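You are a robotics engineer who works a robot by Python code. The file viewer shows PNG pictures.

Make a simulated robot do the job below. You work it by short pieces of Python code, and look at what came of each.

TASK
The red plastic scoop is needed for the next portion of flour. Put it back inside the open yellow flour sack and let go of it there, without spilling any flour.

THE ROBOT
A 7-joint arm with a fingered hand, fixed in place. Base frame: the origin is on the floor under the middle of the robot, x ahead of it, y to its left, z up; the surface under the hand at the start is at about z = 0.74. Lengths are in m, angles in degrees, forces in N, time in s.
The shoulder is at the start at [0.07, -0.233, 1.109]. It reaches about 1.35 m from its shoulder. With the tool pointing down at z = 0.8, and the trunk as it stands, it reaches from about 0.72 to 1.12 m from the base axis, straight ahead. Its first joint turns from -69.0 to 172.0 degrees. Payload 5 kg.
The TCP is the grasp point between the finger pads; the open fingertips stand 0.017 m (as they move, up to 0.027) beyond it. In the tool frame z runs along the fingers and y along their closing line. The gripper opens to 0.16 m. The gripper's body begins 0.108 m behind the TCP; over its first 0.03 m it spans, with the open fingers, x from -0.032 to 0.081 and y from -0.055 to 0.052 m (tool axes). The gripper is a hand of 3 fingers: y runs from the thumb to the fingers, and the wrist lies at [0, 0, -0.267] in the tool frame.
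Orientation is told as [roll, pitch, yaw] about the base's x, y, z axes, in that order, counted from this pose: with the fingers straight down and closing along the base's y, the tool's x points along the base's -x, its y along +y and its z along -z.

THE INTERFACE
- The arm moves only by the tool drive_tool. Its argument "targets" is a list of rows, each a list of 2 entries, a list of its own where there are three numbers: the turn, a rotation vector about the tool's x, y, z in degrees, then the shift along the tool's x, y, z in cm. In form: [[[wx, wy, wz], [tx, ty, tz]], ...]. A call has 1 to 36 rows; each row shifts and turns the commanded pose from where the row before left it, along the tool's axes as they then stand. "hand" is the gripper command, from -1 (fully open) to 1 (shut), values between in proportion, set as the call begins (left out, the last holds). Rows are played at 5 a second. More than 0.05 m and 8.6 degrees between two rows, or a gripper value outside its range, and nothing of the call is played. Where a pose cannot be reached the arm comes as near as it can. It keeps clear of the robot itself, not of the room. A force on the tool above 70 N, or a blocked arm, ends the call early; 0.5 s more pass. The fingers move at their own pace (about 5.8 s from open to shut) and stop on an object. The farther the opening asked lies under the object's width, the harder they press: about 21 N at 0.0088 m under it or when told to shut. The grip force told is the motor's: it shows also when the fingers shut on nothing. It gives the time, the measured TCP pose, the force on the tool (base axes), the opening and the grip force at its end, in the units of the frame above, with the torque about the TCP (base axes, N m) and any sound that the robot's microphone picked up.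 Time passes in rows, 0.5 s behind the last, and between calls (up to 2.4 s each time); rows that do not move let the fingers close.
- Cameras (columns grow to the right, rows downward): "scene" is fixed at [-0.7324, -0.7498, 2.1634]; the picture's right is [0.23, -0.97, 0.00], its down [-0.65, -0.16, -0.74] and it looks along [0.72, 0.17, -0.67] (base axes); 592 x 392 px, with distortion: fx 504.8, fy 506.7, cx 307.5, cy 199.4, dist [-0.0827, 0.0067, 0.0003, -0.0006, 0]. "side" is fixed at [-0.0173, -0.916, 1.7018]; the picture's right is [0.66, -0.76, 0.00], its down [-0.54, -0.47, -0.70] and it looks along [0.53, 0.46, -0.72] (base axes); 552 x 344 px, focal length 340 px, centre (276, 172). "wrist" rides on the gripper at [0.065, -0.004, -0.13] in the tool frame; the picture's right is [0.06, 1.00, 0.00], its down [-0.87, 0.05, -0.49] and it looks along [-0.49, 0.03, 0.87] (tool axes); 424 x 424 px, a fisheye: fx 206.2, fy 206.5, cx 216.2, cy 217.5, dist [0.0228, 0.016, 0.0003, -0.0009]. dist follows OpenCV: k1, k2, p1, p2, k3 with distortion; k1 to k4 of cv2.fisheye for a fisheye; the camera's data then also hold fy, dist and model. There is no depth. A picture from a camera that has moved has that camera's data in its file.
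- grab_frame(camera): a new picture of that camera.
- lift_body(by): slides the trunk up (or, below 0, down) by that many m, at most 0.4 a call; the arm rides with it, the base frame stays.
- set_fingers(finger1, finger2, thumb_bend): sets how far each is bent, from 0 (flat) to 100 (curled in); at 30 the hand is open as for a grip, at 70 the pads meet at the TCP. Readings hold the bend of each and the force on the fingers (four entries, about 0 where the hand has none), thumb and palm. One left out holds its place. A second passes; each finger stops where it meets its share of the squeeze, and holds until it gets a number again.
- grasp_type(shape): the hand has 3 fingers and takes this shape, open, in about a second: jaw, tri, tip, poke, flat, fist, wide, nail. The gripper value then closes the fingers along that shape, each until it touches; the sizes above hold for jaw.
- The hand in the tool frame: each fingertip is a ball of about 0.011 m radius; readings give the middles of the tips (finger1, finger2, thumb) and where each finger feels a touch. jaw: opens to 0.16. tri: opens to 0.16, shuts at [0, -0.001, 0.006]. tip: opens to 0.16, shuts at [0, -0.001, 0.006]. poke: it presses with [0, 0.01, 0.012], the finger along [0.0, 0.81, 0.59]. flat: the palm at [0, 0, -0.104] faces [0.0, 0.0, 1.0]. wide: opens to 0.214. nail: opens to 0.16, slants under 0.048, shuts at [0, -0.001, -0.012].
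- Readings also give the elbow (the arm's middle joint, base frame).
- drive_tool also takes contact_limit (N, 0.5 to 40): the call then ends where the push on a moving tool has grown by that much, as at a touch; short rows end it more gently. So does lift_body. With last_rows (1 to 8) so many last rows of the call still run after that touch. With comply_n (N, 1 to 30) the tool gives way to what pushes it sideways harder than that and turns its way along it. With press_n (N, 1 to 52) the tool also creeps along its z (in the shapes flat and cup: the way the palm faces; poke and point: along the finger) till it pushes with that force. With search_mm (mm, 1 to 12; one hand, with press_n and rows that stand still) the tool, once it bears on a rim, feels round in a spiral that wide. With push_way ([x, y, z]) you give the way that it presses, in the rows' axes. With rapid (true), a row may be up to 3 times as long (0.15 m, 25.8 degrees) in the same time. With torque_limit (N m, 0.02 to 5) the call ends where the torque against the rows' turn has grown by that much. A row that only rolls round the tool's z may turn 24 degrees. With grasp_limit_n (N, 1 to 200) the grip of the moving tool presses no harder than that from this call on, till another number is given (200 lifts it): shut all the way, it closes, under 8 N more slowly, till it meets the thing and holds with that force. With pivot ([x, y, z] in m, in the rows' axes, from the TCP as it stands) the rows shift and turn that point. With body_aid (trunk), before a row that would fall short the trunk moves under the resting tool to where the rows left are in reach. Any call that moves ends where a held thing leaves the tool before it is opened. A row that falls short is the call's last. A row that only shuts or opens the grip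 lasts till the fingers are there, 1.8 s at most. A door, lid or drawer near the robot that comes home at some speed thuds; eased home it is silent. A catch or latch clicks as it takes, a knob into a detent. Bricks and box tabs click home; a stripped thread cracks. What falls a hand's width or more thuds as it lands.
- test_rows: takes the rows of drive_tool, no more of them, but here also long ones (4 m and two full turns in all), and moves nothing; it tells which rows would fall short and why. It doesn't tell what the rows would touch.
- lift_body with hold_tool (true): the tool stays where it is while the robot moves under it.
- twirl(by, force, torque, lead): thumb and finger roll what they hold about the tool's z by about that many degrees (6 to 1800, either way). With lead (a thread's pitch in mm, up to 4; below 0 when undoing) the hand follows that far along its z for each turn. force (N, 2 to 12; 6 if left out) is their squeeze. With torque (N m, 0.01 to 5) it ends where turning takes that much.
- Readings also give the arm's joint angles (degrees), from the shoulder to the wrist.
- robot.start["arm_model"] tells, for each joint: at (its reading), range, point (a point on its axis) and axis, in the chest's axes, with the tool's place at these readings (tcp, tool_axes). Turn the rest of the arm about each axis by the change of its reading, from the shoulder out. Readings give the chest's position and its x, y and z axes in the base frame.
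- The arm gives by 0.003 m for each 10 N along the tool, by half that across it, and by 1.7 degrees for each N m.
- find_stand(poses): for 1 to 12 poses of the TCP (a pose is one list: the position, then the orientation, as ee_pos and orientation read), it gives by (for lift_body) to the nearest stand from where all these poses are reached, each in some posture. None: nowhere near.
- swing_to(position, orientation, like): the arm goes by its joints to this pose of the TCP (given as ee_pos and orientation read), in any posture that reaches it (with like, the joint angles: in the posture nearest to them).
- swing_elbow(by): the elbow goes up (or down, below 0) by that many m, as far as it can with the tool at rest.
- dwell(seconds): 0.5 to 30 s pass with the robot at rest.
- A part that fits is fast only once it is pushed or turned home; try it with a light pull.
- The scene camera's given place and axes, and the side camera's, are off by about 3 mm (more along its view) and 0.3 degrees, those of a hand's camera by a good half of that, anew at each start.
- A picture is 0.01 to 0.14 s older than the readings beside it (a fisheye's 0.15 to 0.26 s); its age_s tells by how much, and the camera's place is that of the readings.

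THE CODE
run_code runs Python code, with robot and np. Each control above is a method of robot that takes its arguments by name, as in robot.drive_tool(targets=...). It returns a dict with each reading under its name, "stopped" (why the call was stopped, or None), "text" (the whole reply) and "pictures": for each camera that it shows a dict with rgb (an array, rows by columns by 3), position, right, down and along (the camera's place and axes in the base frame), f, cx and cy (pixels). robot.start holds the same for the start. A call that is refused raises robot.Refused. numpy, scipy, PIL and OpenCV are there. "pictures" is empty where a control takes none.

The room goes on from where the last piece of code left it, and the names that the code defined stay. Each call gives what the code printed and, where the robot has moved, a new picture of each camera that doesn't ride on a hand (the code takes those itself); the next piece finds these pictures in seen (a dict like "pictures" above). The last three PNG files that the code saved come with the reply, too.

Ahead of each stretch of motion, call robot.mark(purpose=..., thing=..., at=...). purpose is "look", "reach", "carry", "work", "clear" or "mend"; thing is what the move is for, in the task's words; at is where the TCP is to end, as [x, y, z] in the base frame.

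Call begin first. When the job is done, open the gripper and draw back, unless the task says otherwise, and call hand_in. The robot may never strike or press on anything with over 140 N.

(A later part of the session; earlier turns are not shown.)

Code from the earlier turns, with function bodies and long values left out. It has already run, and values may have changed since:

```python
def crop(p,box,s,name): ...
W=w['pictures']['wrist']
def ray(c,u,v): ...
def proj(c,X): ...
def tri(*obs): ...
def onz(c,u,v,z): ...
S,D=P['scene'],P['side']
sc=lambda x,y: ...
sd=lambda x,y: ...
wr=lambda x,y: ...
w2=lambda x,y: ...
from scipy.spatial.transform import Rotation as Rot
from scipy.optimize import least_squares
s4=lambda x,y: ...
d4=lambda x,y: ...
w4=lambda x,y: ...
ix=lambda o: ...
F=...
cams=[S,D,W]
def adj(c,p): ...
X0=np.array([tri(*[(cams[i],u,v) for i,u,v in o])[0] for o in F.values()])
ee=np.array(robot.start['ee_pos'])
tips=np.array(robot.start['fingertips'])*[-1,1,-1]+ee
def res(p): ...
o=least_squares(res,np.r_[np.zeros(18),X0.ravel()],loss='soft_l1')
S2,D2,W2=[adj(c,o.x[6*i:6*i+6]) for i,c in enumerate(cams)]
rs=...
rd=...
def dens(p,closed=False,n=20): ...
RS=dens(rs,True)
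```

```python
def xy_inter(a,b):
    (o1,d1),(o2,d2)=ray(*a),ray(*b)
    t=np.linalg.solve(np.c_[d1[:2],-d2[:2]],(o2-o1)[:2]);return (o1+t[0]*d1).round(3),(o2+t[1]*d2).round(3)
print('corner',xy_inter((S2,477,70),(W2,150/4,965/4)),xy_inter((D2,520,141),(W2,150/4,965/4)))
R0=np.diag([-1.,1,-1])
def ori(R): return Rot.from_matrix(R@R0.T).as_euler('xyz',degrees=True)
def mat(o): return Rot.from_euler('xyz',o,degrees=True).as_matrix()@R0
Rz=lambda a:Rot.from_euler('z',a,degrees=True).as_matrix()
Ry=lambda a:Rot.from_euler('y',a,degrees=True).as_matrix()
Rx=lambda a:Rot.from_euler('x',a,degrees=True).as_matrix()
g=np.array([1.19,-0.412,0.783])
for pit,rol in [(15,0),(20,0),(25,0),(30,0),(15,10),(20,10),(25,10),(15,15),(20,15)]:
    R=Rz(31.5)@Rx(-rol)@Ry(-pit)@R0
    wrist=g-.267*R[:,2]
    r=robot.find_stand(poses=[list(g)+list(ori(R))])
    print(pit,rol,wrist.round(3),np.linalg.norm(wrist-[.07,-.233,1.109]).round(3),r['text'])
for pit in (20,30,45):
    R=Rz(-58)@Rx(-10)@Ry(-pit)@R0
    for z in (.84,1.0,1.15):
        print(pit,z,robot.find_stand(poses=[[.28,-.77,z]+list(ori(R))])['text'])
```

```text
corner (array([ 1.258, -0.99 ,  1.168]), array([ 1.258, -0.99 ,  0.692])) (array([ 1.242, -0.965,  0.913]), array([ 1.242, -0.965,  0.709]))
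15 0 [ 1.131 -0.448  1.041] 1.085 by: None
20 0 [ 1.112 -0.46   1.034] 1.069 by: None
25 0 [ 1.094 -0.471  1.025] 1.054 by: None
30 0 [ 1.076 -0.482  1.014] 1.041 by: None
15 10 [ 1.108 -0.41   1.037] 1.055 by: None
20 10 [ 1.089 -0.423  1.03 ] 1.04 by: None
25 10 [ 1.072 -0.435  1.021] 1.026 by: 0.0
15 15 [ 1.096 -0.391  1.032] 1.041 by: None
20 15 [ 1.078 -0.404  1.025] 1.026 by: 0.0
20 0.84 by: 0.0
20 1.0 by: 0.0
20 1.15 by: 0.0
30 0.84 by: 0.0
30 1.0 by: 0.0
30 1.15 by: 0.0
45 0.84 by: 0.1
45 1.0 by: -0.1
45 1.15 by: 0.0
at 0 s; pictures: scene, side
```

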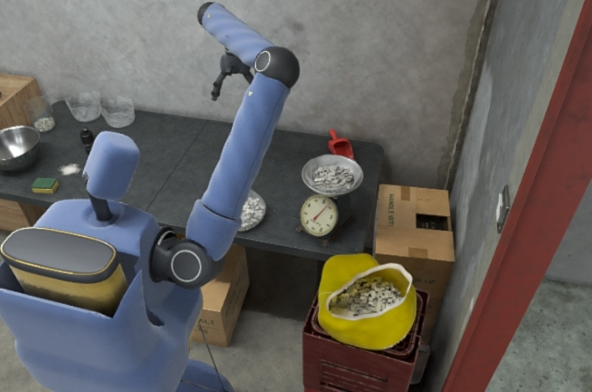

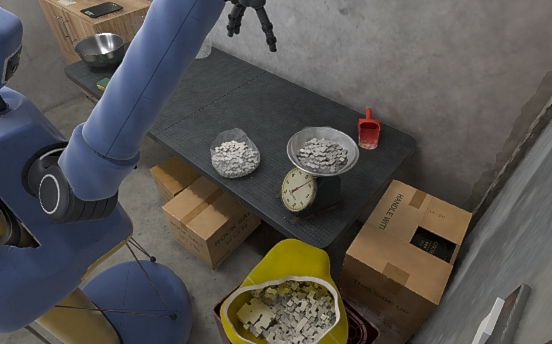

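```python
AM=robot.start['arm_model']
CH=np.array(robot.start['chest position']);CA=np.array(robot.start['chest axes']).T
def fk(q,ch=None):
    ch=CH if ch is None else ch
    R=np.eye(3);t=np.zeros(3);pts=[]
    for i in range(7):
        p=np.array(AM['point'][i]);a=np.array(AM['axis'][i]);a=a/np.linalg.norm(a)
        pts.append(R@p+t)
        Q=Rot.from_rotvec(a*np.radians(q[i]-AM['at'][i])).as_matrix()
        t=t+R@(p-Q@p);R=R@Q
    return CA@(R@AM['tcp']+t)+ch,CA@R@np.array(AM['tool_axes']).T,np.array(pts)@CA.T+ch
q0=np.array(robot.start['joint angles']);print(fk(q0))
lo,hi=np.array(AM['range']).T
def ik(p,R,qs,w=1e-4,ch=None):
    def f(q):
        a,B,_=fk(q,ch);return np.r_[a-p,.3*Rot.from_matrix(B@R.T).as_rotvec(),w*(q-qs)]
    o=least_squares(f,np.clip(qs,lo+.01,hi-.01),bounds=(lo,hi));return o.x,np.linalg.norm(o.fun[:6])
def rows_from(poses,p,R):
    rows=[]
    for a,B in poses:
        rows.append([Rot.from_matrix(R.T@B).as_rotvec(degrees=True).tolist(),(R.T@(a-p)*100).tolist()]);p,R=a,B
    return rows
def slerp(A,B,s): return A@Rot.from_rotvec(Rot.from_matrix(A.T@B).as_rotvec()*s).as_matrix()
def line(p,R,a,B,n): return [(p+(a-p)*s,slerp(R,B,s)) for s in np.arange(1,n+1)/n]
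p0=np.array(robot.start['ee_pos']);Rs=mat(robot.start['orientation'])
# pan rim fit
obs=[(S2,*s4(*p)[1:]) for p in [(1207,455),(1452,460),(1330,543),(1240,512),(1425,515),(1400,393),(1240,408)]]+[(D2,*d4(*p)[1:]) for p in [(907,515),(1196,535),(1060,625),(945,590),(1160,595),(1140,448)]]+[(W2,*w4(*p)[1:]) for p in [(296,440),(270,310),(200,235),(268,570),(150,660),(40,600)]]
o=least_squares(lambda x:[np.linalg.norm((lambda o,d:o+d*(x[2]-o[2])/d[2])(*ray(*ob))[:2]-x[:2])-x[3] for ob in obs],[.69,-.5,.98,.11]);print('pan',o.x,o.fun.round(3));PAN=o.x
for gg,pit,rol in [(g,25,10),(g,30,10),(g,25,15),([1.125,-.452,.775],20,0),([1.125,-.452,.775],25,0)]:
    gg=np.array(gg);R=Rz(31.5)@Rx(-rol)@Ry(-pit)@R0
    pre=gg-.1*R[:,2]
    ps=line(p0,Rs,pre,R,14)+line(pre,R,gg,R,4)
    r=robot.test_rows(targets=rows_from(ps,p0,Rs));print(pit,rol,{k:v for k,v in r.items() if k!='pictures'})
    q=q0
    for a,B in ps:q,e=ik(a,B,q)
    print(q.round(),e,fk(q)[2][3:6].round(3).tolist())
```

```text
(array([ 0.76987912, -0.1182032 ,  1.19924705]), array([[-1.00002911,  0.00116538,  0.00412381],
       [ 0.00120618,  1.00001319, -0.0018742 ],
       [-0.0041237 , -0.00187303, -1.00004331]]), array([[ 0.07027672, -0.14481642,  1.10772105],
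       [ 0.07026042, -0.23271726,  1.10777493],
       [ 0.16665546, -0.28620639,  1.23520125],
       [ 0.4144193 , -0.38145576,  1.52755508],
       [ 0.71049691, -0.07542085,  1.52673687],
       [ 0.76880625, -0.11768353,  1.46595857],
       [ 0.76901502, -0.11782259,  1.41095614]]))
pan [ 0.68401374 -0.49945311  0.97888475  0.1153303 ] [-0.001 -0.004  0.003 -0.001 -0.001  0.002 -0.005 -0.002 -0.002  0.001
  0.003 -0.002  0.006  0.002  0.001 -0.001  0.001 -0.002  0.002]
25 10 {'stopped': None, 'text': 'every row is in reach\nfingertips at the last pose, as now bent (base frame): [[1.134, -0.343, 0.757], [1.156, -0.327, 0.769], [1.238, -0.488, 0.797]]', 'every row is in reach': '', 'fingertips at the last pose, as now bent (base frame)': [[1.134, -0.343, 0.757], [1.156, -0.327, 0.769], [1.238, -0.488, 0.797]]}
[ 102.   22. -141.   41.  -34.   32.    8.] 3.274346320715528e-05 [[0.595, -0.42, 1.19], [1.006, -0.405, 1.081], [1.072, -0.435, 1.021]]
30 10 {'stopped': None, 'text': 'every row is in reach\nfingertips at the last pose, as now bent (base frame): [[1.136, -0.342, 0.756], [1.156, -0.326, 0.771], [1.239, -0.487, 0.797]]', 'every row is in reach': '', 'fingertips at the last pose, as now bent (base frame)': [[1.136, -0.342, 0.756], [1.156, -0.326, 0.771], [1.239, -0.487, 0.797]]}
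[ 103.   26. -138.   46.  -30.   26.    9.] 2.6506283769447647e-05 [[0.58, -0.455, 1.194], [0.987, -0.427, 1.072], [1.055, -0.447, 1.01]]
25 15 {'stopped': None, 'text': 'every row is in reach\nfingertips at the last pose, as now bent (base frame): [[1.136, -0.345, 0.749], [1.157, -0.328, 0.761], [1.237, -0.487, 0.804]]', 'every row is in reach': '', 'fingertips at the last pose, as now bent (base frame)': [[1.136, -0.345, 0.749], [1.157, -0.328, 0.761], [1.237, -0.487, 0.804]]}
[ 104.   22. -142.   45.  -34.   25.    8.] 2.7795322250857882e-05 [[0.59, -0.425, 1.204], [0.996, -0.391, 1.079], [1.061, -0.418, 1.017]]
20 0 {'stopped': None, 'text': 'every row is in reach\nfingertips at the last pose, as now bent (base frame): [[1.067, -0.38, 0.765], [1.091, -0.366, 0.775], [1.173, -0.528, 0.772]]', 'every row is in reach': '', 'fingertips at the last pose, as now bent (base frame)': [[1.067, -0.38, 0.765], [1.091, -0.366, 0.775], [1.173, -0.528, 0.772]]}
[ 103.   26. -141.   43.  -39.   42.    6.] 1.7027110939951915e-05 [[0.577, -0.46, 1.199], [0.989, -0.462, 1.09], [1.047, -0.5, 1.026]]
25 0 {'stopped': None, 'text': 'every row is in reach\nfingertips at the last pose, as now bent (base frame): [[1.068, -0.38, 0.764], [1.091, -0.366, 0.777], [1.173, -0.528, 0.773]]', 'every row is in reach': '', 'fingertips at the last pose, as now bent (base frame)': [[1.068, -0.38, 0.764], [1.091, -0.366, 0.777], [1.173, -0.528, 0.773]]}
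[ 104.   30. -138.   48.  -35.   36.    7.] 1.5473333187110984e-05 [[0.559, -0.496, 1.202], [0.967, -0.484, 1.083], [1.029, -0.511, 1.017]]
at 0 s; pictures: scene, side
```

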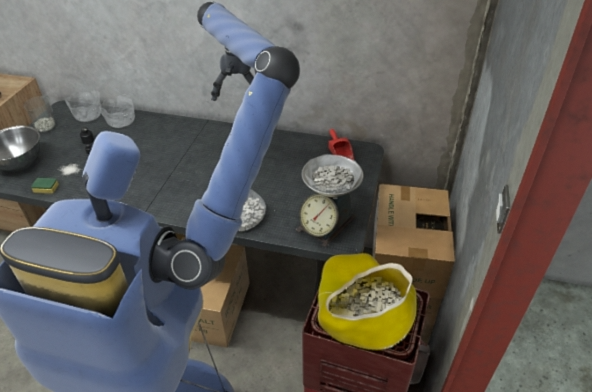

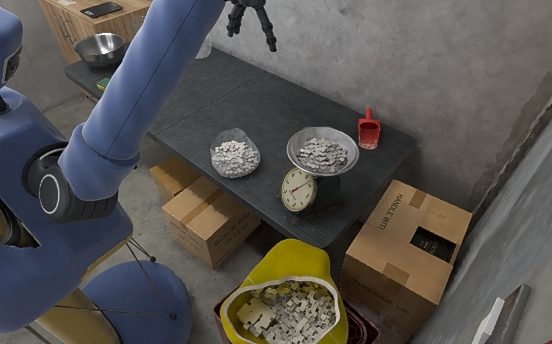

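```python
print('switch',tri((S2,503,210),(D2,505,322)))
Rg=Rz(31.5)@Rx(-10)@Ry(-25)@R0
pre=g-.1*Rg[:,2]
for yaw in (-58,-45):
  for tilt in (0,10,25):
    Rr=Rz(yaw)@Ry(-tilt)@Rx(-10)@Ry(-25)@R0
    ps=[(pre,Rg),(g,Rg),(g+[-.03,0,.1],Rg),(np.array([1.0,-.5,1.1]),slerp(Rg,Rr,.15)),(np.array([.68,-.68,1.12]),slerp(Rg,Rr,.55)),(np.array([.28,-.77,1.06]),Rr),(np.array([.28,-.77,.84]),Rr)]
    r=robot.test_rows(targets=rows_from(ps,p0,Rs));print(yaw,tilt,r['text'])
    q=q0;pp=(p0,Rs)
    for a,B in ps:
        for x in line(*pp,a,B,5):q,e=ik(*x,q)
        pp=(a,B)
    print(q.round(),e,fk(q)[2][3:6].round(3).tolist())
```

```text
switch (array([ 0.2765, -1.0187,  1.2868]), [0.0023, 0.0023])
-58 0 would fall short: row 5, 6, 7 (row 5: joint 3, 5 at its end (1 is at the shoulder); short by 0.035 m and 3.0 degrees; another posture of the arm reaches the last pose; with body_aid the robot looks for a place from which the rows are in reach)
fingertips at the last pose, as now bent (base frame): [[0.346, -0.714, 0.812], [0.362, -0.736, 0.825], [0.202, -0.819, 0.852]]
[ 51. 124. -62. 137. -75. -17.  76.] 2.8973842269822588e-05 [[-0.14, -0.718, 1.301], [0.257, -0.635, 1.171], [0.256, -0.652, 1.078]]
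-58 10 would fall short: row 5, 6, 7 (row 5: joint 3, 5 at its end (1 is at the shoulder); short by 0.028 m and 3.0 degrees; another posture of the arm reaches the last pose; with body_aid the robot looks for a place from which the rows are in reach)
fingertips at the last pose, as now bent (base frame): [[0.348, -0.718, 0.811], [0.363, -0.738, 0.828], [0.201, -0.817, 0.852]]
[ 50. 124. -65. 142. -73. -30.  81.] 3.581067903958993e-05 [[-0.143, -0.715, 1.304], [0.238, -0.607, 1.148], [0.235, -0.619, 1.055]]
-58 25 would fall short: row 5, 6, 7 (row 5: joint 1, 3, 5 at its end (1 is at the shoulder); short by 0.022 m and 2.0 degrees; the last pose is in reach with the trunk moved by 0.1 m; with body_aid the robot looks for a place from which the rows are in reach)
fingertips at the last pose, as now bent (base frame): [[0.353, -0.725, 0.811], [0.365, -0.74, 0.833], [0.199, -0.814, 0.852]]
[-10. 143. -61. 144. -11. -51.  82.] 0.022987395748223283 [[0.164, -0.599, 1.524], [0.224, -0.6, 1.103], [0.218, -0.599, 1.009]]
-45 0 would fall short: row 5, 6, 7 (row 5: joint 3, 5 at its end (1 is at the shoulder); short by 0.026 m and 2.0 degrees; another posture of the arm reaches the last pose; with body_aid the robot looks for a place from which the rows are in reach)
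fingertips at the last pose, as now bent (base frame): [[0.332, -0.7, 0.812], [0.353, -0.718, 0.825], [0.215, -0.835, 0.852]]
[ 64. 126. -70. 138. -73. -17.  58.] 3.359967663011197e-05 [[-0.194, -0.708, 1.254], [0.219, -0.648, 1.171], [0.23, -0.661, 1.078]]
-45 10 would fall short: row 5, 6, 7 (row 5: joint 1, 3, 5 at its end (1 is at the shoulder); short by 0.018 m and 1.0 degrees; another posture of the arm reaches the last pose; with body_aid the robot looks for a place from which the rows are in reach)
fingertips at the last pose, as now bent (base frame): [[0.335, -0.703, 0.811], [0.354, -0.719, 0.828], [0.214, -0.833, 0.852]]
[ 69. 129. -76. 142. -68. -29.  57.] 4.733086445383887e-05 [[-0.228, -0.694, 1.232], [0.184, -0.628, 1.147], [0.202, -0.633, 1.055]]
-45 25 would fall short: row 5, 6, 7 (row 5: joint 1, 3, 5 at its end (1 is at the shoulder); short by 0.016 m and 1.0 degrees; the last pose is in reach with the trunk moved by 0.1 m; with body_aid the robot looks for a place from which the rows are in reach)
fingertips at the last pose, as now bent (base frame): [[0.341, -0.709, 0.81], [0.356, -0.721, 0.833], [0.212, -0.831, 0.852]]
[ 30. 137. -83. 144.  -6. -46.  40.] 0.016320065669880573 [[-0.118, -0.646, 1.441], [0.124, -0.627, 1.09], [0.168, -0.616, 1.008]]
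at 0 s; pictures: scene, side
```

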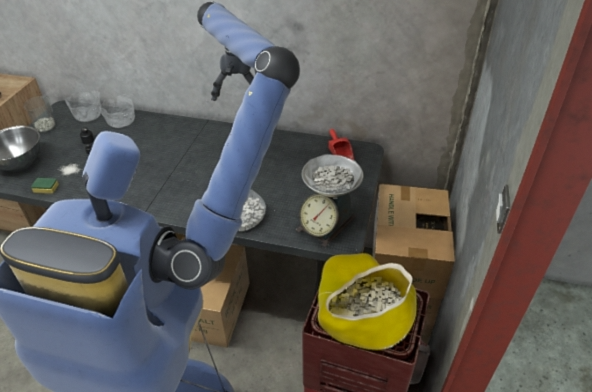

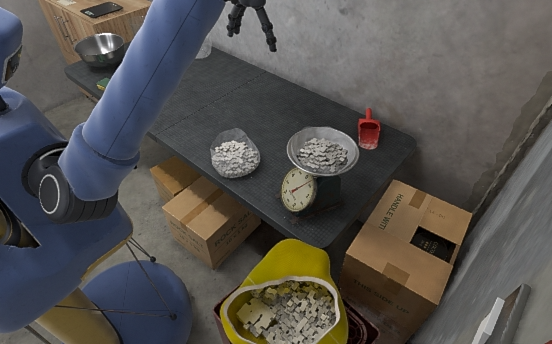

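```python
for up in (.3,.4):
 for yaw in (-58,):
  for tilt in (0,10,25):
    Rr=Rz(yaw)@Ry(-tilt)@Rx(-10)@Ry(-25)@R0
    dz=np.array([0,0,up])
    ps=[(pre,Rg),(g,Rg),(np.array([1.0,-.5,1.1])-dz,slerp(Rg,Rr,.15)),(np.array([.68,-.68,1.12])-dz,slerp(Rg,Rr,.55)),(np.array([.28,-.77,1.06])-dz,Rr),(np.array([.28,-.77,.84])-dz,Rr)]
    r=robot.test_rows(targets=rows_from(ps,p0,Rs));print(up,yaw,tilt,r['text'].split('\n')[0])
    q=q0;pp=(p0,Rs)
    for a,B in ps:
        for x in line(*pp,a,B,5):q,e=ik(*x,q)
        pp=(a,B)
    print(q.round(),e,(fk(q)[2][3:6]+dz).round(3).tolist())
```

```text
0.3 -58 0 would fall short: row 5, 6 (row 5: joint 3, 5 at its end (1 is at the shoulder); short by 0.337 m and 32.0 degrees; another posture of the arm reaches the last pose; with body_aid the robot looks for a place from which the rows are in reach)
[  61.  106. -107.  124.  -47.  -43.   67.] 4.674993467480396e-05 [[-0.037, -0.783, 1.455], [0.26, -0.679, 1.168], [0.256, -0.652, 1.078]]
0.3 -58 10 would fall short: row 5 (row 5: joint 5 at its end (1 is at the shoulder); short by 0.334 m and 32.0 degrees; another posture of the arm reaches the last pose; with body_aid the robot looks for a place from which the rows are in reach)
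[  66.  106. -117.  127.  -37.  -57.   62.] 0.0001065258464516386 [[-0.046, -0.783, 1.44], [0.23, -0.654, 1.142], [0.235, -0.619, 1.055]]
0.3 -58 25 would fall short: row 5 (row 5: joint 4 at its end (1 is at the shoulder); short by 0.019 m and 2.0 degrees; another posture of the arm reaches the last pose; with body_aid the robot looks for a place from which the rows are in reach)
[  42.   98. -117.  127.   31.  -75.   21.] 0.0005289757240645426 [[0.027, -0.793, 1.431], [0.141, -0.613, 1.062], [0.209, -0.576, 1.008]]
0.4 -58 0 every row is in reach
[  98.  104. -147.  116.  -40.  -48.   57.] 0.00011147008420164762 [[-0.044, -0.782, 1.459], [0.25, -0.687, 1.166], [0.256, -0.652, 1.078]]
0.4 -58 10 every row is in reach
[  87.   99. -147.  118.  -21.  -59.   54.] 0.00014397857377333614 [[0.001, -0.791, 1.48], [0.219, -0.658, 1.139], [0.235, -0.619, 1.055]]
0.4 -58 25 every row is in reach
[  61.   86. -143.  117.   35.  -75.   27.] 0.00013265564442177012 [[0.105, -0.792, 1.454], [0.148, -0.616, 1.068], [0.208, -0.576, 1.008]]
at 0 s; pictures: scene, side
```

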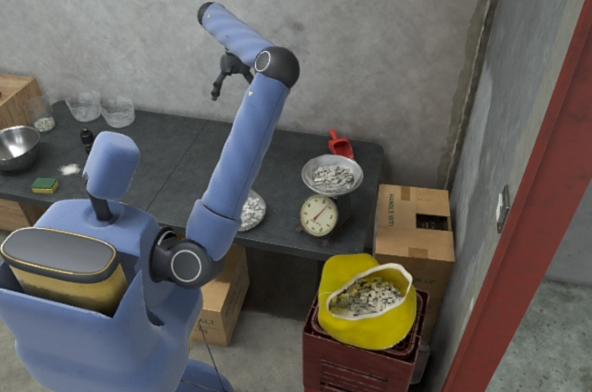

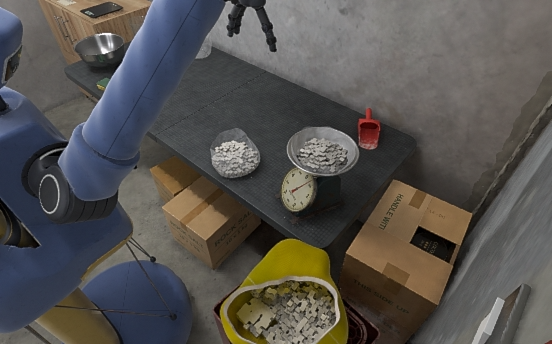

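```python
def ease(n,a=.25):
    t=(np.arange(n)+.5)/n;v=np.minimum(1,np.minimum(t,1-t)/a);return np.cumsum(v)/v.sum()
def eline(p,R,a,B,n): return [(p+(a-p)*s,slerp(R,B,s)) for s in ease(n)]
cur=[p0,Rs]
def go(poses,**k):
    r=robot.drive_tool(targets=rows_from(poses,*cur),**k)
    if r['stopped']: cur[:]=[np.array(r['ee_pos']),mat(r['orientation'])]
    else: cur[:]=list(poses[-1])
    print(r['text']);return r
robot.mark(purpose='reach',thing='red plastic scoop',at=g.tolist())
r=go(eline(p0,Rs,pre,Rg,18),hand=0.15)
print(pre,ori(Rg))
W1=robot.grab_frame(camera='wrist')['pictures']['wrist']
crop(W1,(0,0,424,424),3,'c.png')
```

```text
time: 4.8
ee_pos: [1.1431, -0.4196, 0.8735]
orientation: [-11.0, -24.6, 36.1]
wrist_force: [-0.3, 0.0, 0.2]
wrist_torque: [-0.06, 0.0, -0.02]
grip_width: 0.0679
gripper_force: 0.0
shape: jaw
bend: [53.0, 53.0, 53.0]
finger forces: [0.0, 0.1, 0.0, 0.1, 0.0, 0.0]
fingertips: [[0.0153, 0.0444, 0.0061], [-0.0145, 0.0444, 0.0067], [0.0007, -0.0455, 0.0054]]
joint angles: [108.7, 30.9, -125.2, 53.6, -50.5, 20.2, -1.5]
elbow: [0.549, -0.4945, 1.2456]
joints allow a turn about the tool's z of: [200.0, -180.0]
trunk travel left (down, up): [-0.499, 0.441]
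chest position: [0.0059, -0.0045, 1.1085]
chest axes: [[1.0, 0.0, -0.0056], [0.0, 1.0, 0.0043], [0.0056, -0.0043, 1.0]]
[ 1.14574286 -0.420663    0.87225389] [-11.00966072 -24.59476659  36.12933827]
at 5 s; pictures: scene, side, c.png
```

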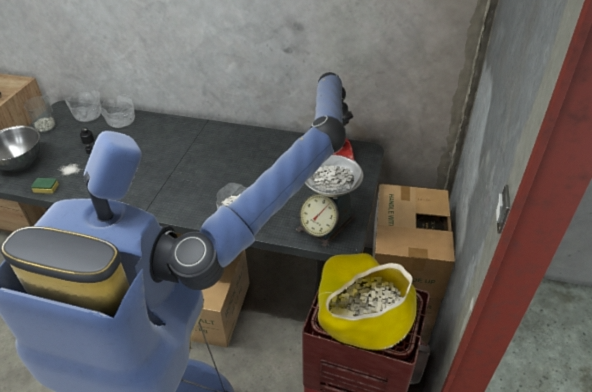

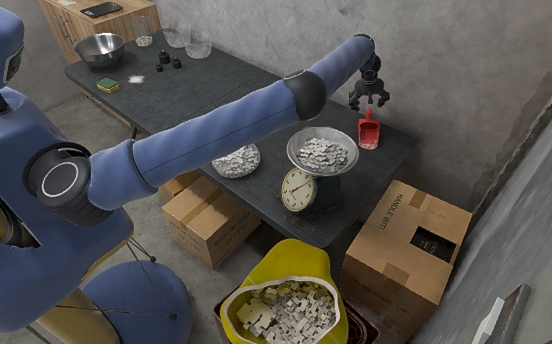

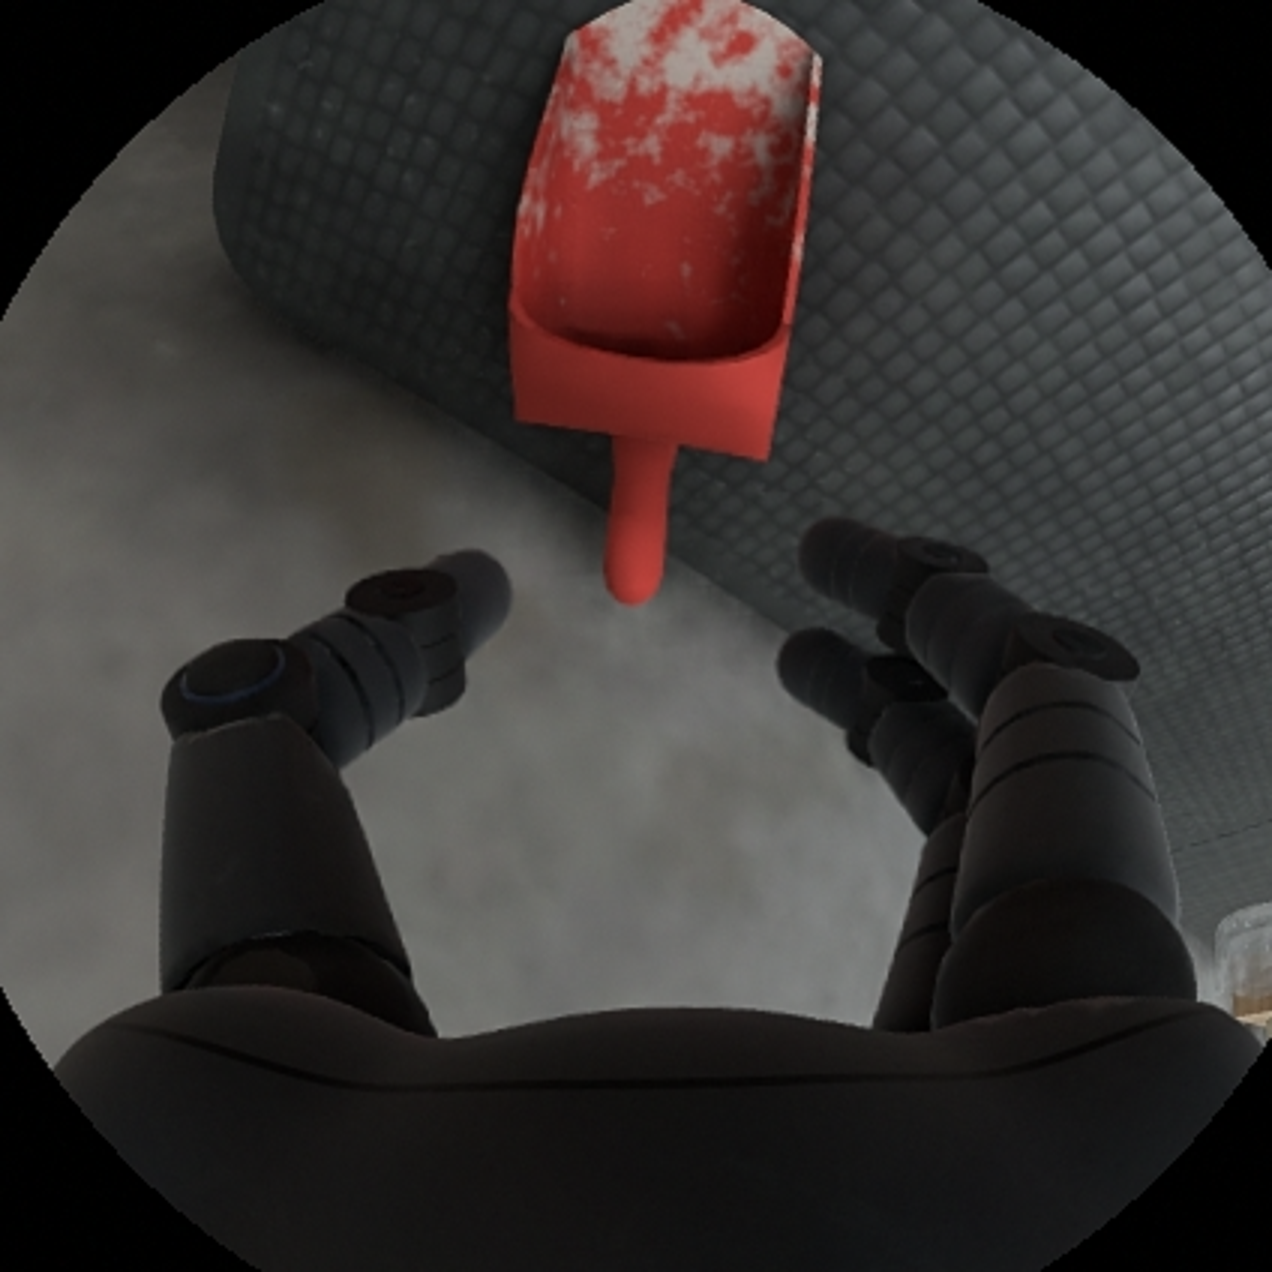

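```python
w3=lambda x,y:(W1,x/3-.5,y/3-.5)
print(W1['position'],np.array(r['ee_pos'])+mat(r['orientation'])@[.065,-.004,-.13], W['position'],p0+Rs@[.065,-.004,-.13])
A=lambda o,c:(c,o[1],o[2])
pts={}
for n,o in dict(end=(w3(633,576),A(sd(487,205),D2),A(w2(455,740),W2)),c1=(w3(769,461),A(sd(390,292),D2),A(w2(395,560),W2)),c2=(w3(516,421),A(sd(595,303),D2),A(w2(235,637),W2))).items():
    print(n,tri(*o),tri(*o[:2]),tri(o[0],o[2]));pts[n]=tri(*o)[0]
# handle axis as the intersection of two planes
def plane(a,b):
    o,d=ray(*a);_,e=ray(*b);n=np.cross(d,e);n/=np.linalg.norm(n);return n,n@o
n2,k2=plane(A(w2(352,600),W2),A(w2(455,740),W2))
for px,wd in [((645,447),65),((641,490),58),((637,535),60),((633,576),58)]:
    o_,d_=ray(*w3(*px));t=(k2-n2@o_)/(n2@d_);print((o_+t*d_).round(4),'dia',t*wd/3/206)
print('lip corners',onz(*w3(567,38),.765),onz(*w3(822,57),.765),'lip',onz(*A(sd(487,597),D2),.745))
print('table edge',onz(*w3(400,385),.74),onz(*w3(740,600),.74),onz(*w3(400,385),.75),onz(*w3(740,600),.75))
print((proj(W1,[g])+.5)*3)
crop(seen['side'],(320,50,420,160),9,'b.png')
```

```text
[ 1.0392 -0.4688  0.9629] [ 1.03986695 -0.46903859  0.96316472] [ 0.7085 -0.1246  1.3254] [ 0.71032699 -0.1253      1.32601325]
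end (array([ 1.2259, -0.3923,  0.7852]), [0.0028, 0.0019, 0.001]) (array([ 1.2029, -0.4018,  0.804 ]), [0.001, 0.001]) (array([ 1.2281, -0.3931,  0.7821]), [0.0015, 0.0015])
c1 (array([ 1.1355, -0.3957,  0.7923]), [0.0009, 0.0016, 0.0021]) (array([ 1.1357, -0.3949,  0.7903]), [0.0007, 0.0007]) (array([ 1.1358, -0.3962,  0.793 ]), [0.0014, 0.0014])
c2 (array([ 1.1798, -0.4695,  0.7944]), [0.0018, 0.0017, 0.0012]) (array([ 1.1741, -0.4711,  0.8003]), [0.0005, 0.0005]) (array([ 1.1827, -0.4709,  0.7897]), [0.0004, 0.0004])
[ 1.1707 -0.4264  0.776 ] dia 0.024442998040475696
[ 1.1866 -0.4167  0.7786] dia 0.022677364341162107
[ 1.2047 -0.4056  0.7817] dia 0.024603633746610985
[ 1.2234 -0.3945  0.7846] dia 0.02504902439276146
lip corners [ 1.071  -0.5244  0.765 ] [ 1.034  -0.4654  0.765 ] lip [ 1.0377 -0.5102  0.745 ]
table edge [ 1.2411 -0.5279  0.74  ] [ 1.241  -0.3244  0.74  ] [ 1.2321 -0.5253  0.75  ] [ 1.2319 -0.3309  0.75  ]
[[643.68298986 508.5731836 ]]
at 5 s; pictures: b.png
```

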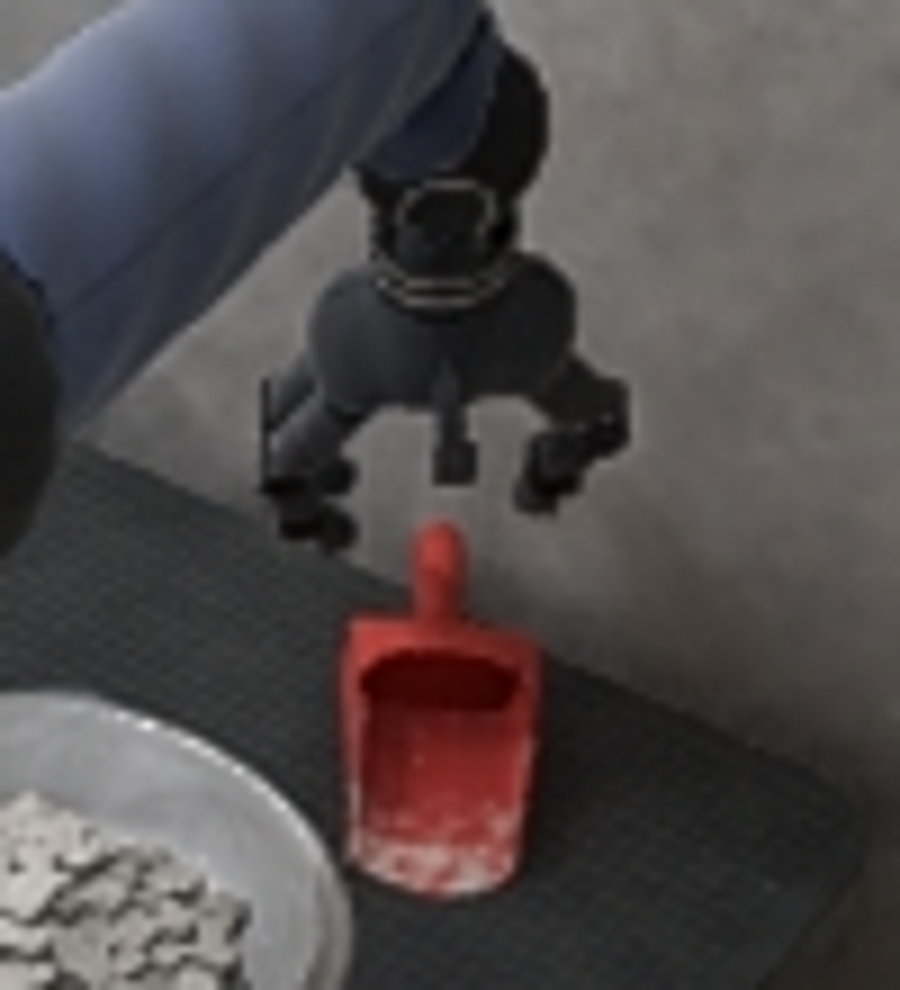

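```python
off=np.array([.003,-.001,-.001])
Rg2=Rz(31)@Rx(-12)@Ry(-24)@R0
g2=np.array([1.197,-.4098,.7803])-.0045*Rg2[:,2]
def bez(c,s):
    c=[np.array(x,float) for x in c]
    while len(c)>1:c=[a+(b-a)*s for a,b in zip(c[:-1],c[1:])]
    return c[0]
ps=[(bez([cur[0],g2+off+[-.008,-.002,.045],g2+off],s),slerp(cur[1],Rg2,s)) for s in ease(8)]
t=robot.test_rows(targets=rows_from(ps,*cur));print(g2,t['text'])
if 'every row is in reach' in t['text']:
    robot.mark(purpose='reach',thing='red plastic scoop',at=g2.tolist())
    r=go(ps,contact_limit=8)
    W3=robot.grab_frame(camera='wrist')['pictures']['wrist']
    crop(W3,(0,0,424,424),3,'c.png')
```

```text
[ 1.1949909  -0.41001005  0.78432112] every row is in reach
fingertips at the last pose, as now bent (base frame): [[1.166, -0.381, 0.764], [1.188, -0.365, 0.776], [1.222, -0.448, 0.79]]
time: 9.5
ee_pos: [1.1974, -0.4093, 0.7829]
orientation: [-12.8, -23.4, 35.9]
wrist_force: [-0.2, 0.2, -1.2]
wrist_torque: [-0.03, 0.02, 0.01]
grip_width: 0.0679
gripper_force: 0.1
shape: jaw
bend: [53.0, 53.0, 53.0]
finger forces: [0.0, 0.0, 0.1, 0.0, 0.0, 0.0]
fingertips: [[0.0153, 0.0444, 0.0061], [-0.0145, 0.0444, 0.0067], [0.0007, -0.0455, 0.0054]]
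joint angles: [98.5, 22.5, -124.3, 36.2, -48.6, 22.3, -5.9]
elbow: [0.5989, -0.4209, 1.1645]
joints allow a turn about the tool's z of: [360.0, -180.0]
trunk travel left (down, up): [-0.499, 0.441]
chest position: [0.0077, -0.0044, 1.1077]
chest axes: [[1.0, 0.0, -0.0061], [0.0, 1.0, 0.004], [0.0061, -0.004, 1.0]]
at 9 s; pictures: scene, side, c.png
```

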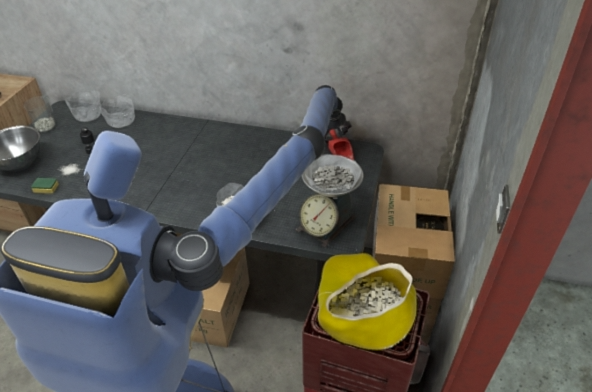

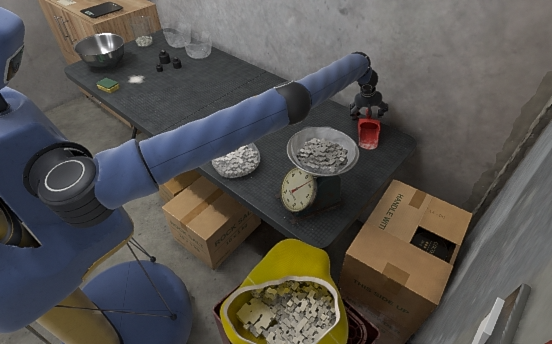

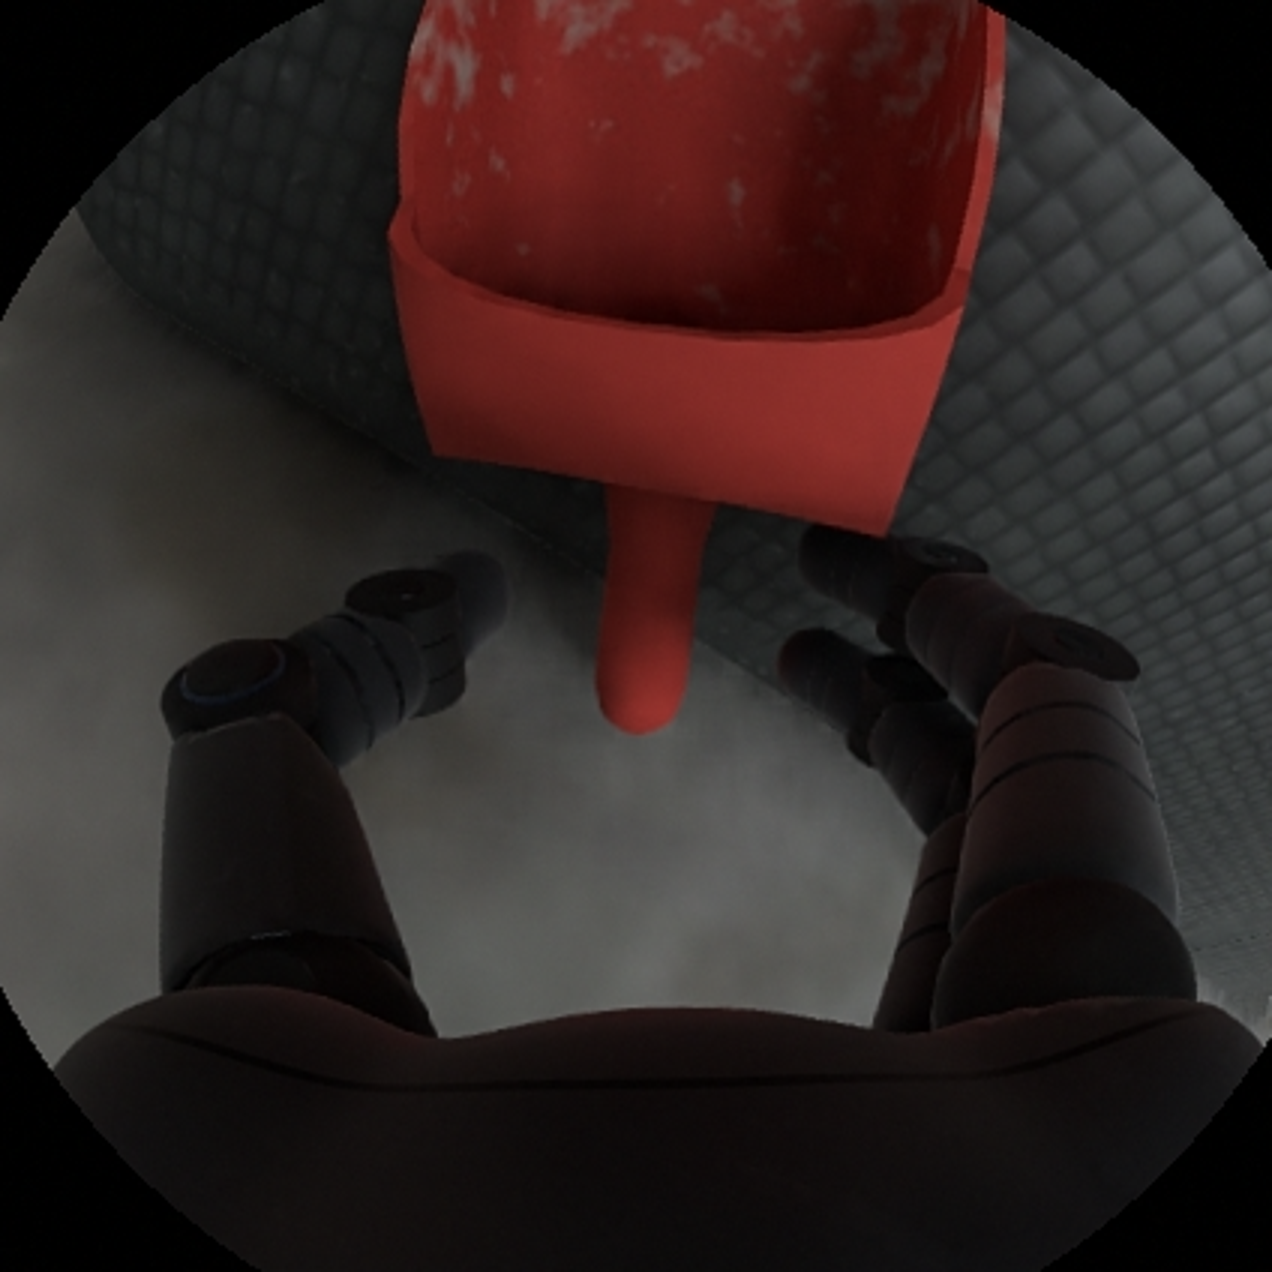

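```python
w5=lambda x,y:(W3,x/3-.5,y/3-.5)
pe,Re=np.array(r['ee_pos']),mat(r['orientation'])
for n,o in dict(end=(w5(641,690),w3(633,576),A(w2(455,740),W2)),c1=(w5(886,537),w3(769,461),A(w2(395,560),W2)),c2=(w5(434,455),w3(516,421),A(w2(235,637),W2))).items():
    X=tri(*o)[0];print(n,tri(*o),tri(*o[:2]),'tool',(Re.T@(X-pe)).round(4),(Re.T@(tri(*o[:2])[0]-pe)).round(4))
for X in ([1.1866,-.4167,.7786],[1.2047,-.4056,.7817]):print((Re.T@(X-pe)).round(4),(proj(W3,X)+.5)*3)
print((proj(W3,np.array(r['fingertips'])@Re.T+pe)+.5)*3)
```

```text
end (array([ 1.2279, -0.3929,  0.7808]), [0.0022, 0.0004, 0.0026]) (array([ 1.233 , -0.39  ,  0.7749]), [0.0006, 0.0006]) tool [-0.0307 -0.001   0.0162] [-0.0337  0.      0.0239]
c1 (array([ 1.136 , -0.3967,  0.7916]), [0.0016, 0.001, 0.0022]) (array([ 1.1384, -0.3934,  0.7847]), [0.0004, 0.0004]) tool [ 0.0354  0.0396 -0.0344] [ 0.0346  0.0425 -0.027 ]
c2 (array([ 1.1825, -0.4705,  0.7889]), [0.0017, 0.0005, 0.0012]) (array([ 1.1913, -0.4712,  0.7785]), [0.0002, 0.0002]) tool [ 0.0416 -0.0453 -0.0149] [ 0.0396 -0.0481 -0.0017]
[ 0.0137  0.0001 -0.0013] [[648.9758623  573.95940904]]
[-0.0069 -0.0003  0.0045] [[642.52713201 641.95546245]]
[[830.34118906 568.98447923]
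 [808.48955885 672.17360705]
 [464.09245186 604.02693736]]
at 9 s; pictures: none, as the robot has not moved
```

```python
r=go([tuple(cur)]*3,hand=1)
W4=robot.grab_frame(camera='wrist')['pictures']['wrist']
crop(W4,(0,0,424,424),3,'c.png')
```

```text
time: 12.2
ee_pos: [1.1971, -0.4094, 0.783]
orientation: [-12.8, -23.4, 36.0]
wrist_force: [-0.2, -0.8, -0.2]
mean force: [-0.05, -0.05, 0.02]
wrist_torque: [0.02, -0.03, -0.01]
grip_width: 0.0176
gripper_force: 21.4
shape: jaw
bend: [66.0, 65.0, 66.0]
finger forces: [8.9, 9.1, 0.1, 0.0, 18.5, 0.0]
fingertips: [[0.0151, 0.0195, 0.0064], [-0.0142, 0.0208, 0.006], [0.0004, -0.0186, 0.0041]]
touch: [[0.0148, 0.0116, 0.0034], [-0.0152, 0.0125, 0.0062], [0.0, -0.0087, 0.0037]]
joint angles: [98.6, 22.6, -124.3, 36.4, -48.5, 22.2, -5.9]
elbow: [0.5984, -0.4186, 1.1657]
joints allow a turn about the tool's z of: [360.0, -180.0]
trunk travel left (down, up): [-0.499, 0.441]
chest position: [0.0077, -0.0044, 1.1077]
chest axes: [[1.0, 0.0, -0.0061], [0.0, 1.0, 0.0039], [0.0061, -0.0039, 1.0]]
at 12 s; pictures: scene, side, c.png
```

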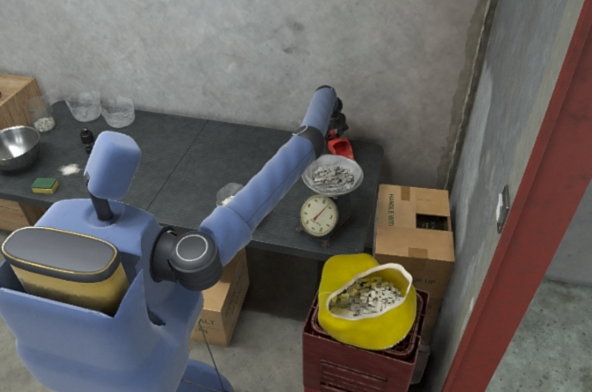

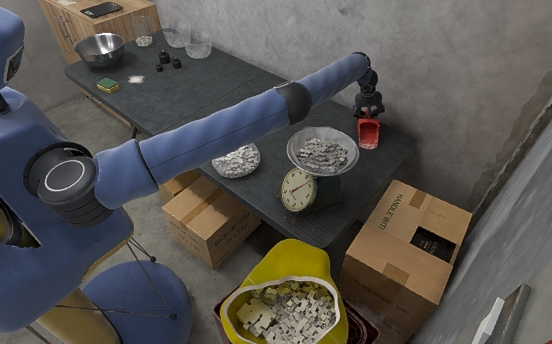

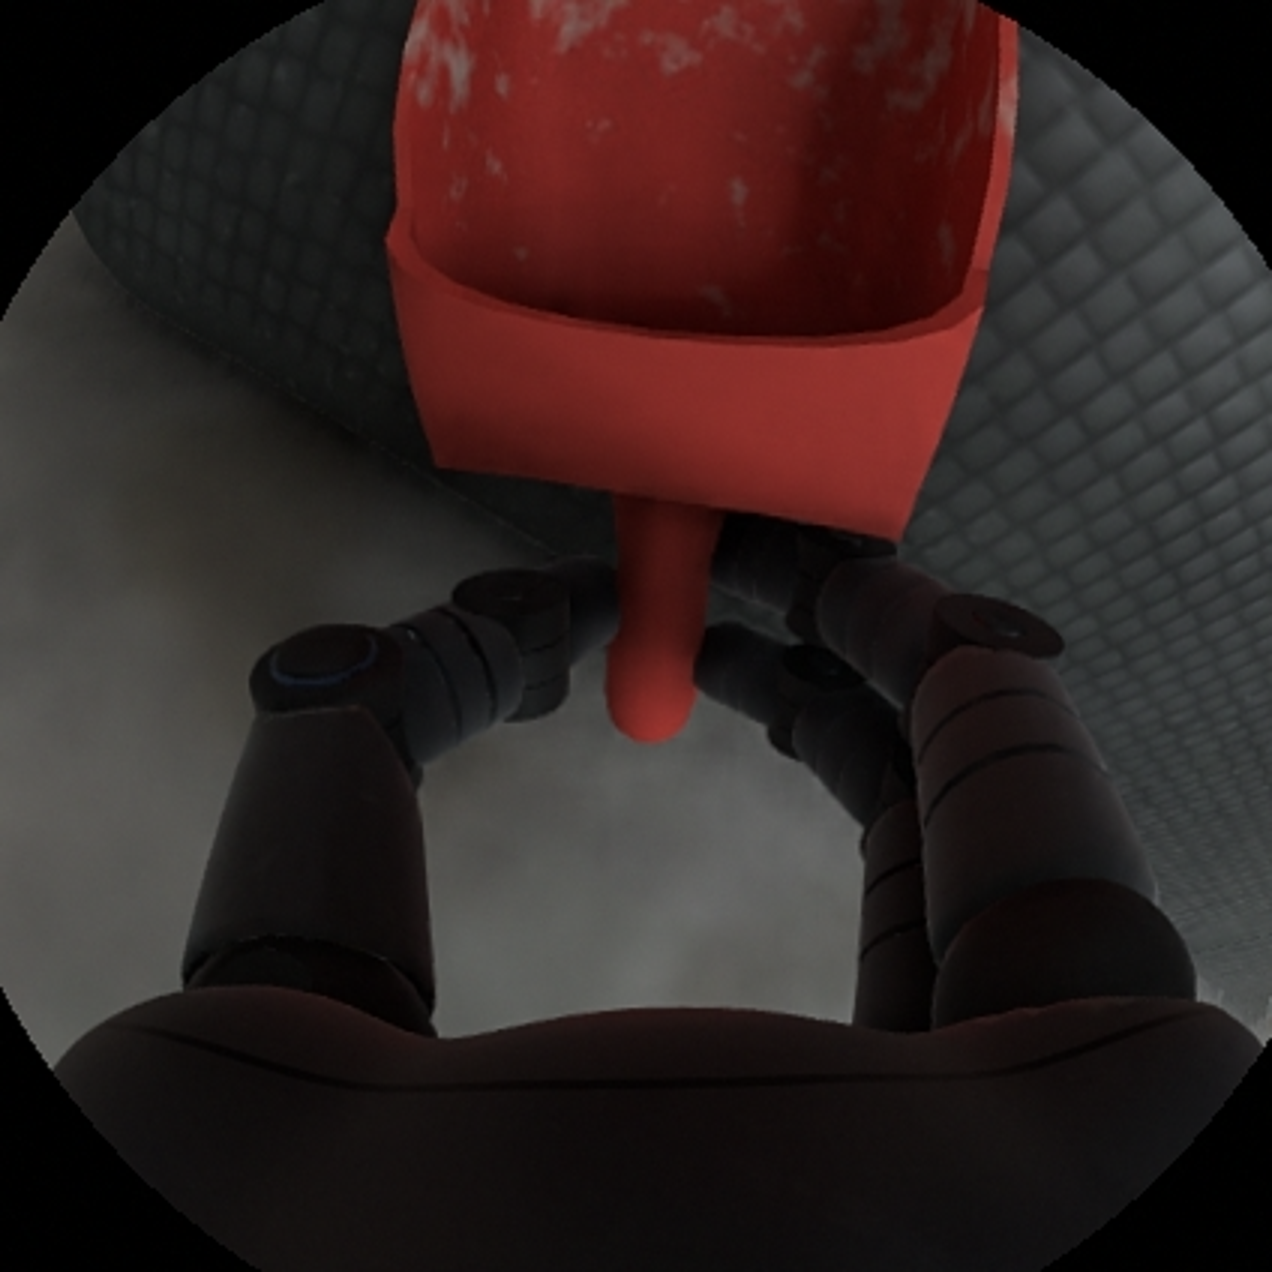

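```python
pe,Re=np.array(r['ee_pos']),mat(r['orientation']);GP,GR=pe.copy(),Re.copy()
up1=cur[0]+[-.05,-.005,.05]
robot.mark(purpose='carry',thing='red plastic scoop',at=[.28,-.77,.85])
r=go([(bez([cur[0],cur[0]+[-.005,0,.035],up1],s),cur[1]) for s in ease(6)])
W5=robot.grab_frame(camera='wrist')['pictures']['wrist']
crop(W5,(0,0,424,424),3,'c.png')
```

```text
time: 13.9
ee_pos: [1.1458, -0.4149, 0.8341]
orientation: [-12.8, -23.6, 35.9]
wrist_force: [1.1, 0.4, -1.3]
wrist_torque: [0.03, -0.03, 0.01]
grip_width: 0.0176
gripper_force: 20.7
shape: jaw
bend: [66.0, 65.0, 66.0]
finger forces: [9.3, 9.3, 0.0, 0.1, 18.4, 0.1]
fingertips: [[0.0151, 0.0195, 0.0064], [-0.0142, 0.0208, 0.006], [0.0004, -0.0186, 0.0041]]
touch: [[0.0146, 0.0127, 0.0039], [-0.0148, 0.0132, 0.0072], [-0.0001, -0.0091, 0.0042]]
joint angles: [105.0, 30.8, -121.3, 53.0, -52.0, 14.9, -3.0]
elbow: [0.5588, -0.4949, 1.2151]
joints allow a turn about the tool's z of: [200.0, -180.0]
trunk travel left (down, up): [-0.499, 0.441]
chest position: [0.0075, -0.0047, 1.1077]
chest axes: [[1.0, 0.0002, -0.0059], [-0.0001, 1.0, 0.0043], [0.0059, -0.0043, 1.0]]
at 14 s; pictures: scene, side, c.png
```

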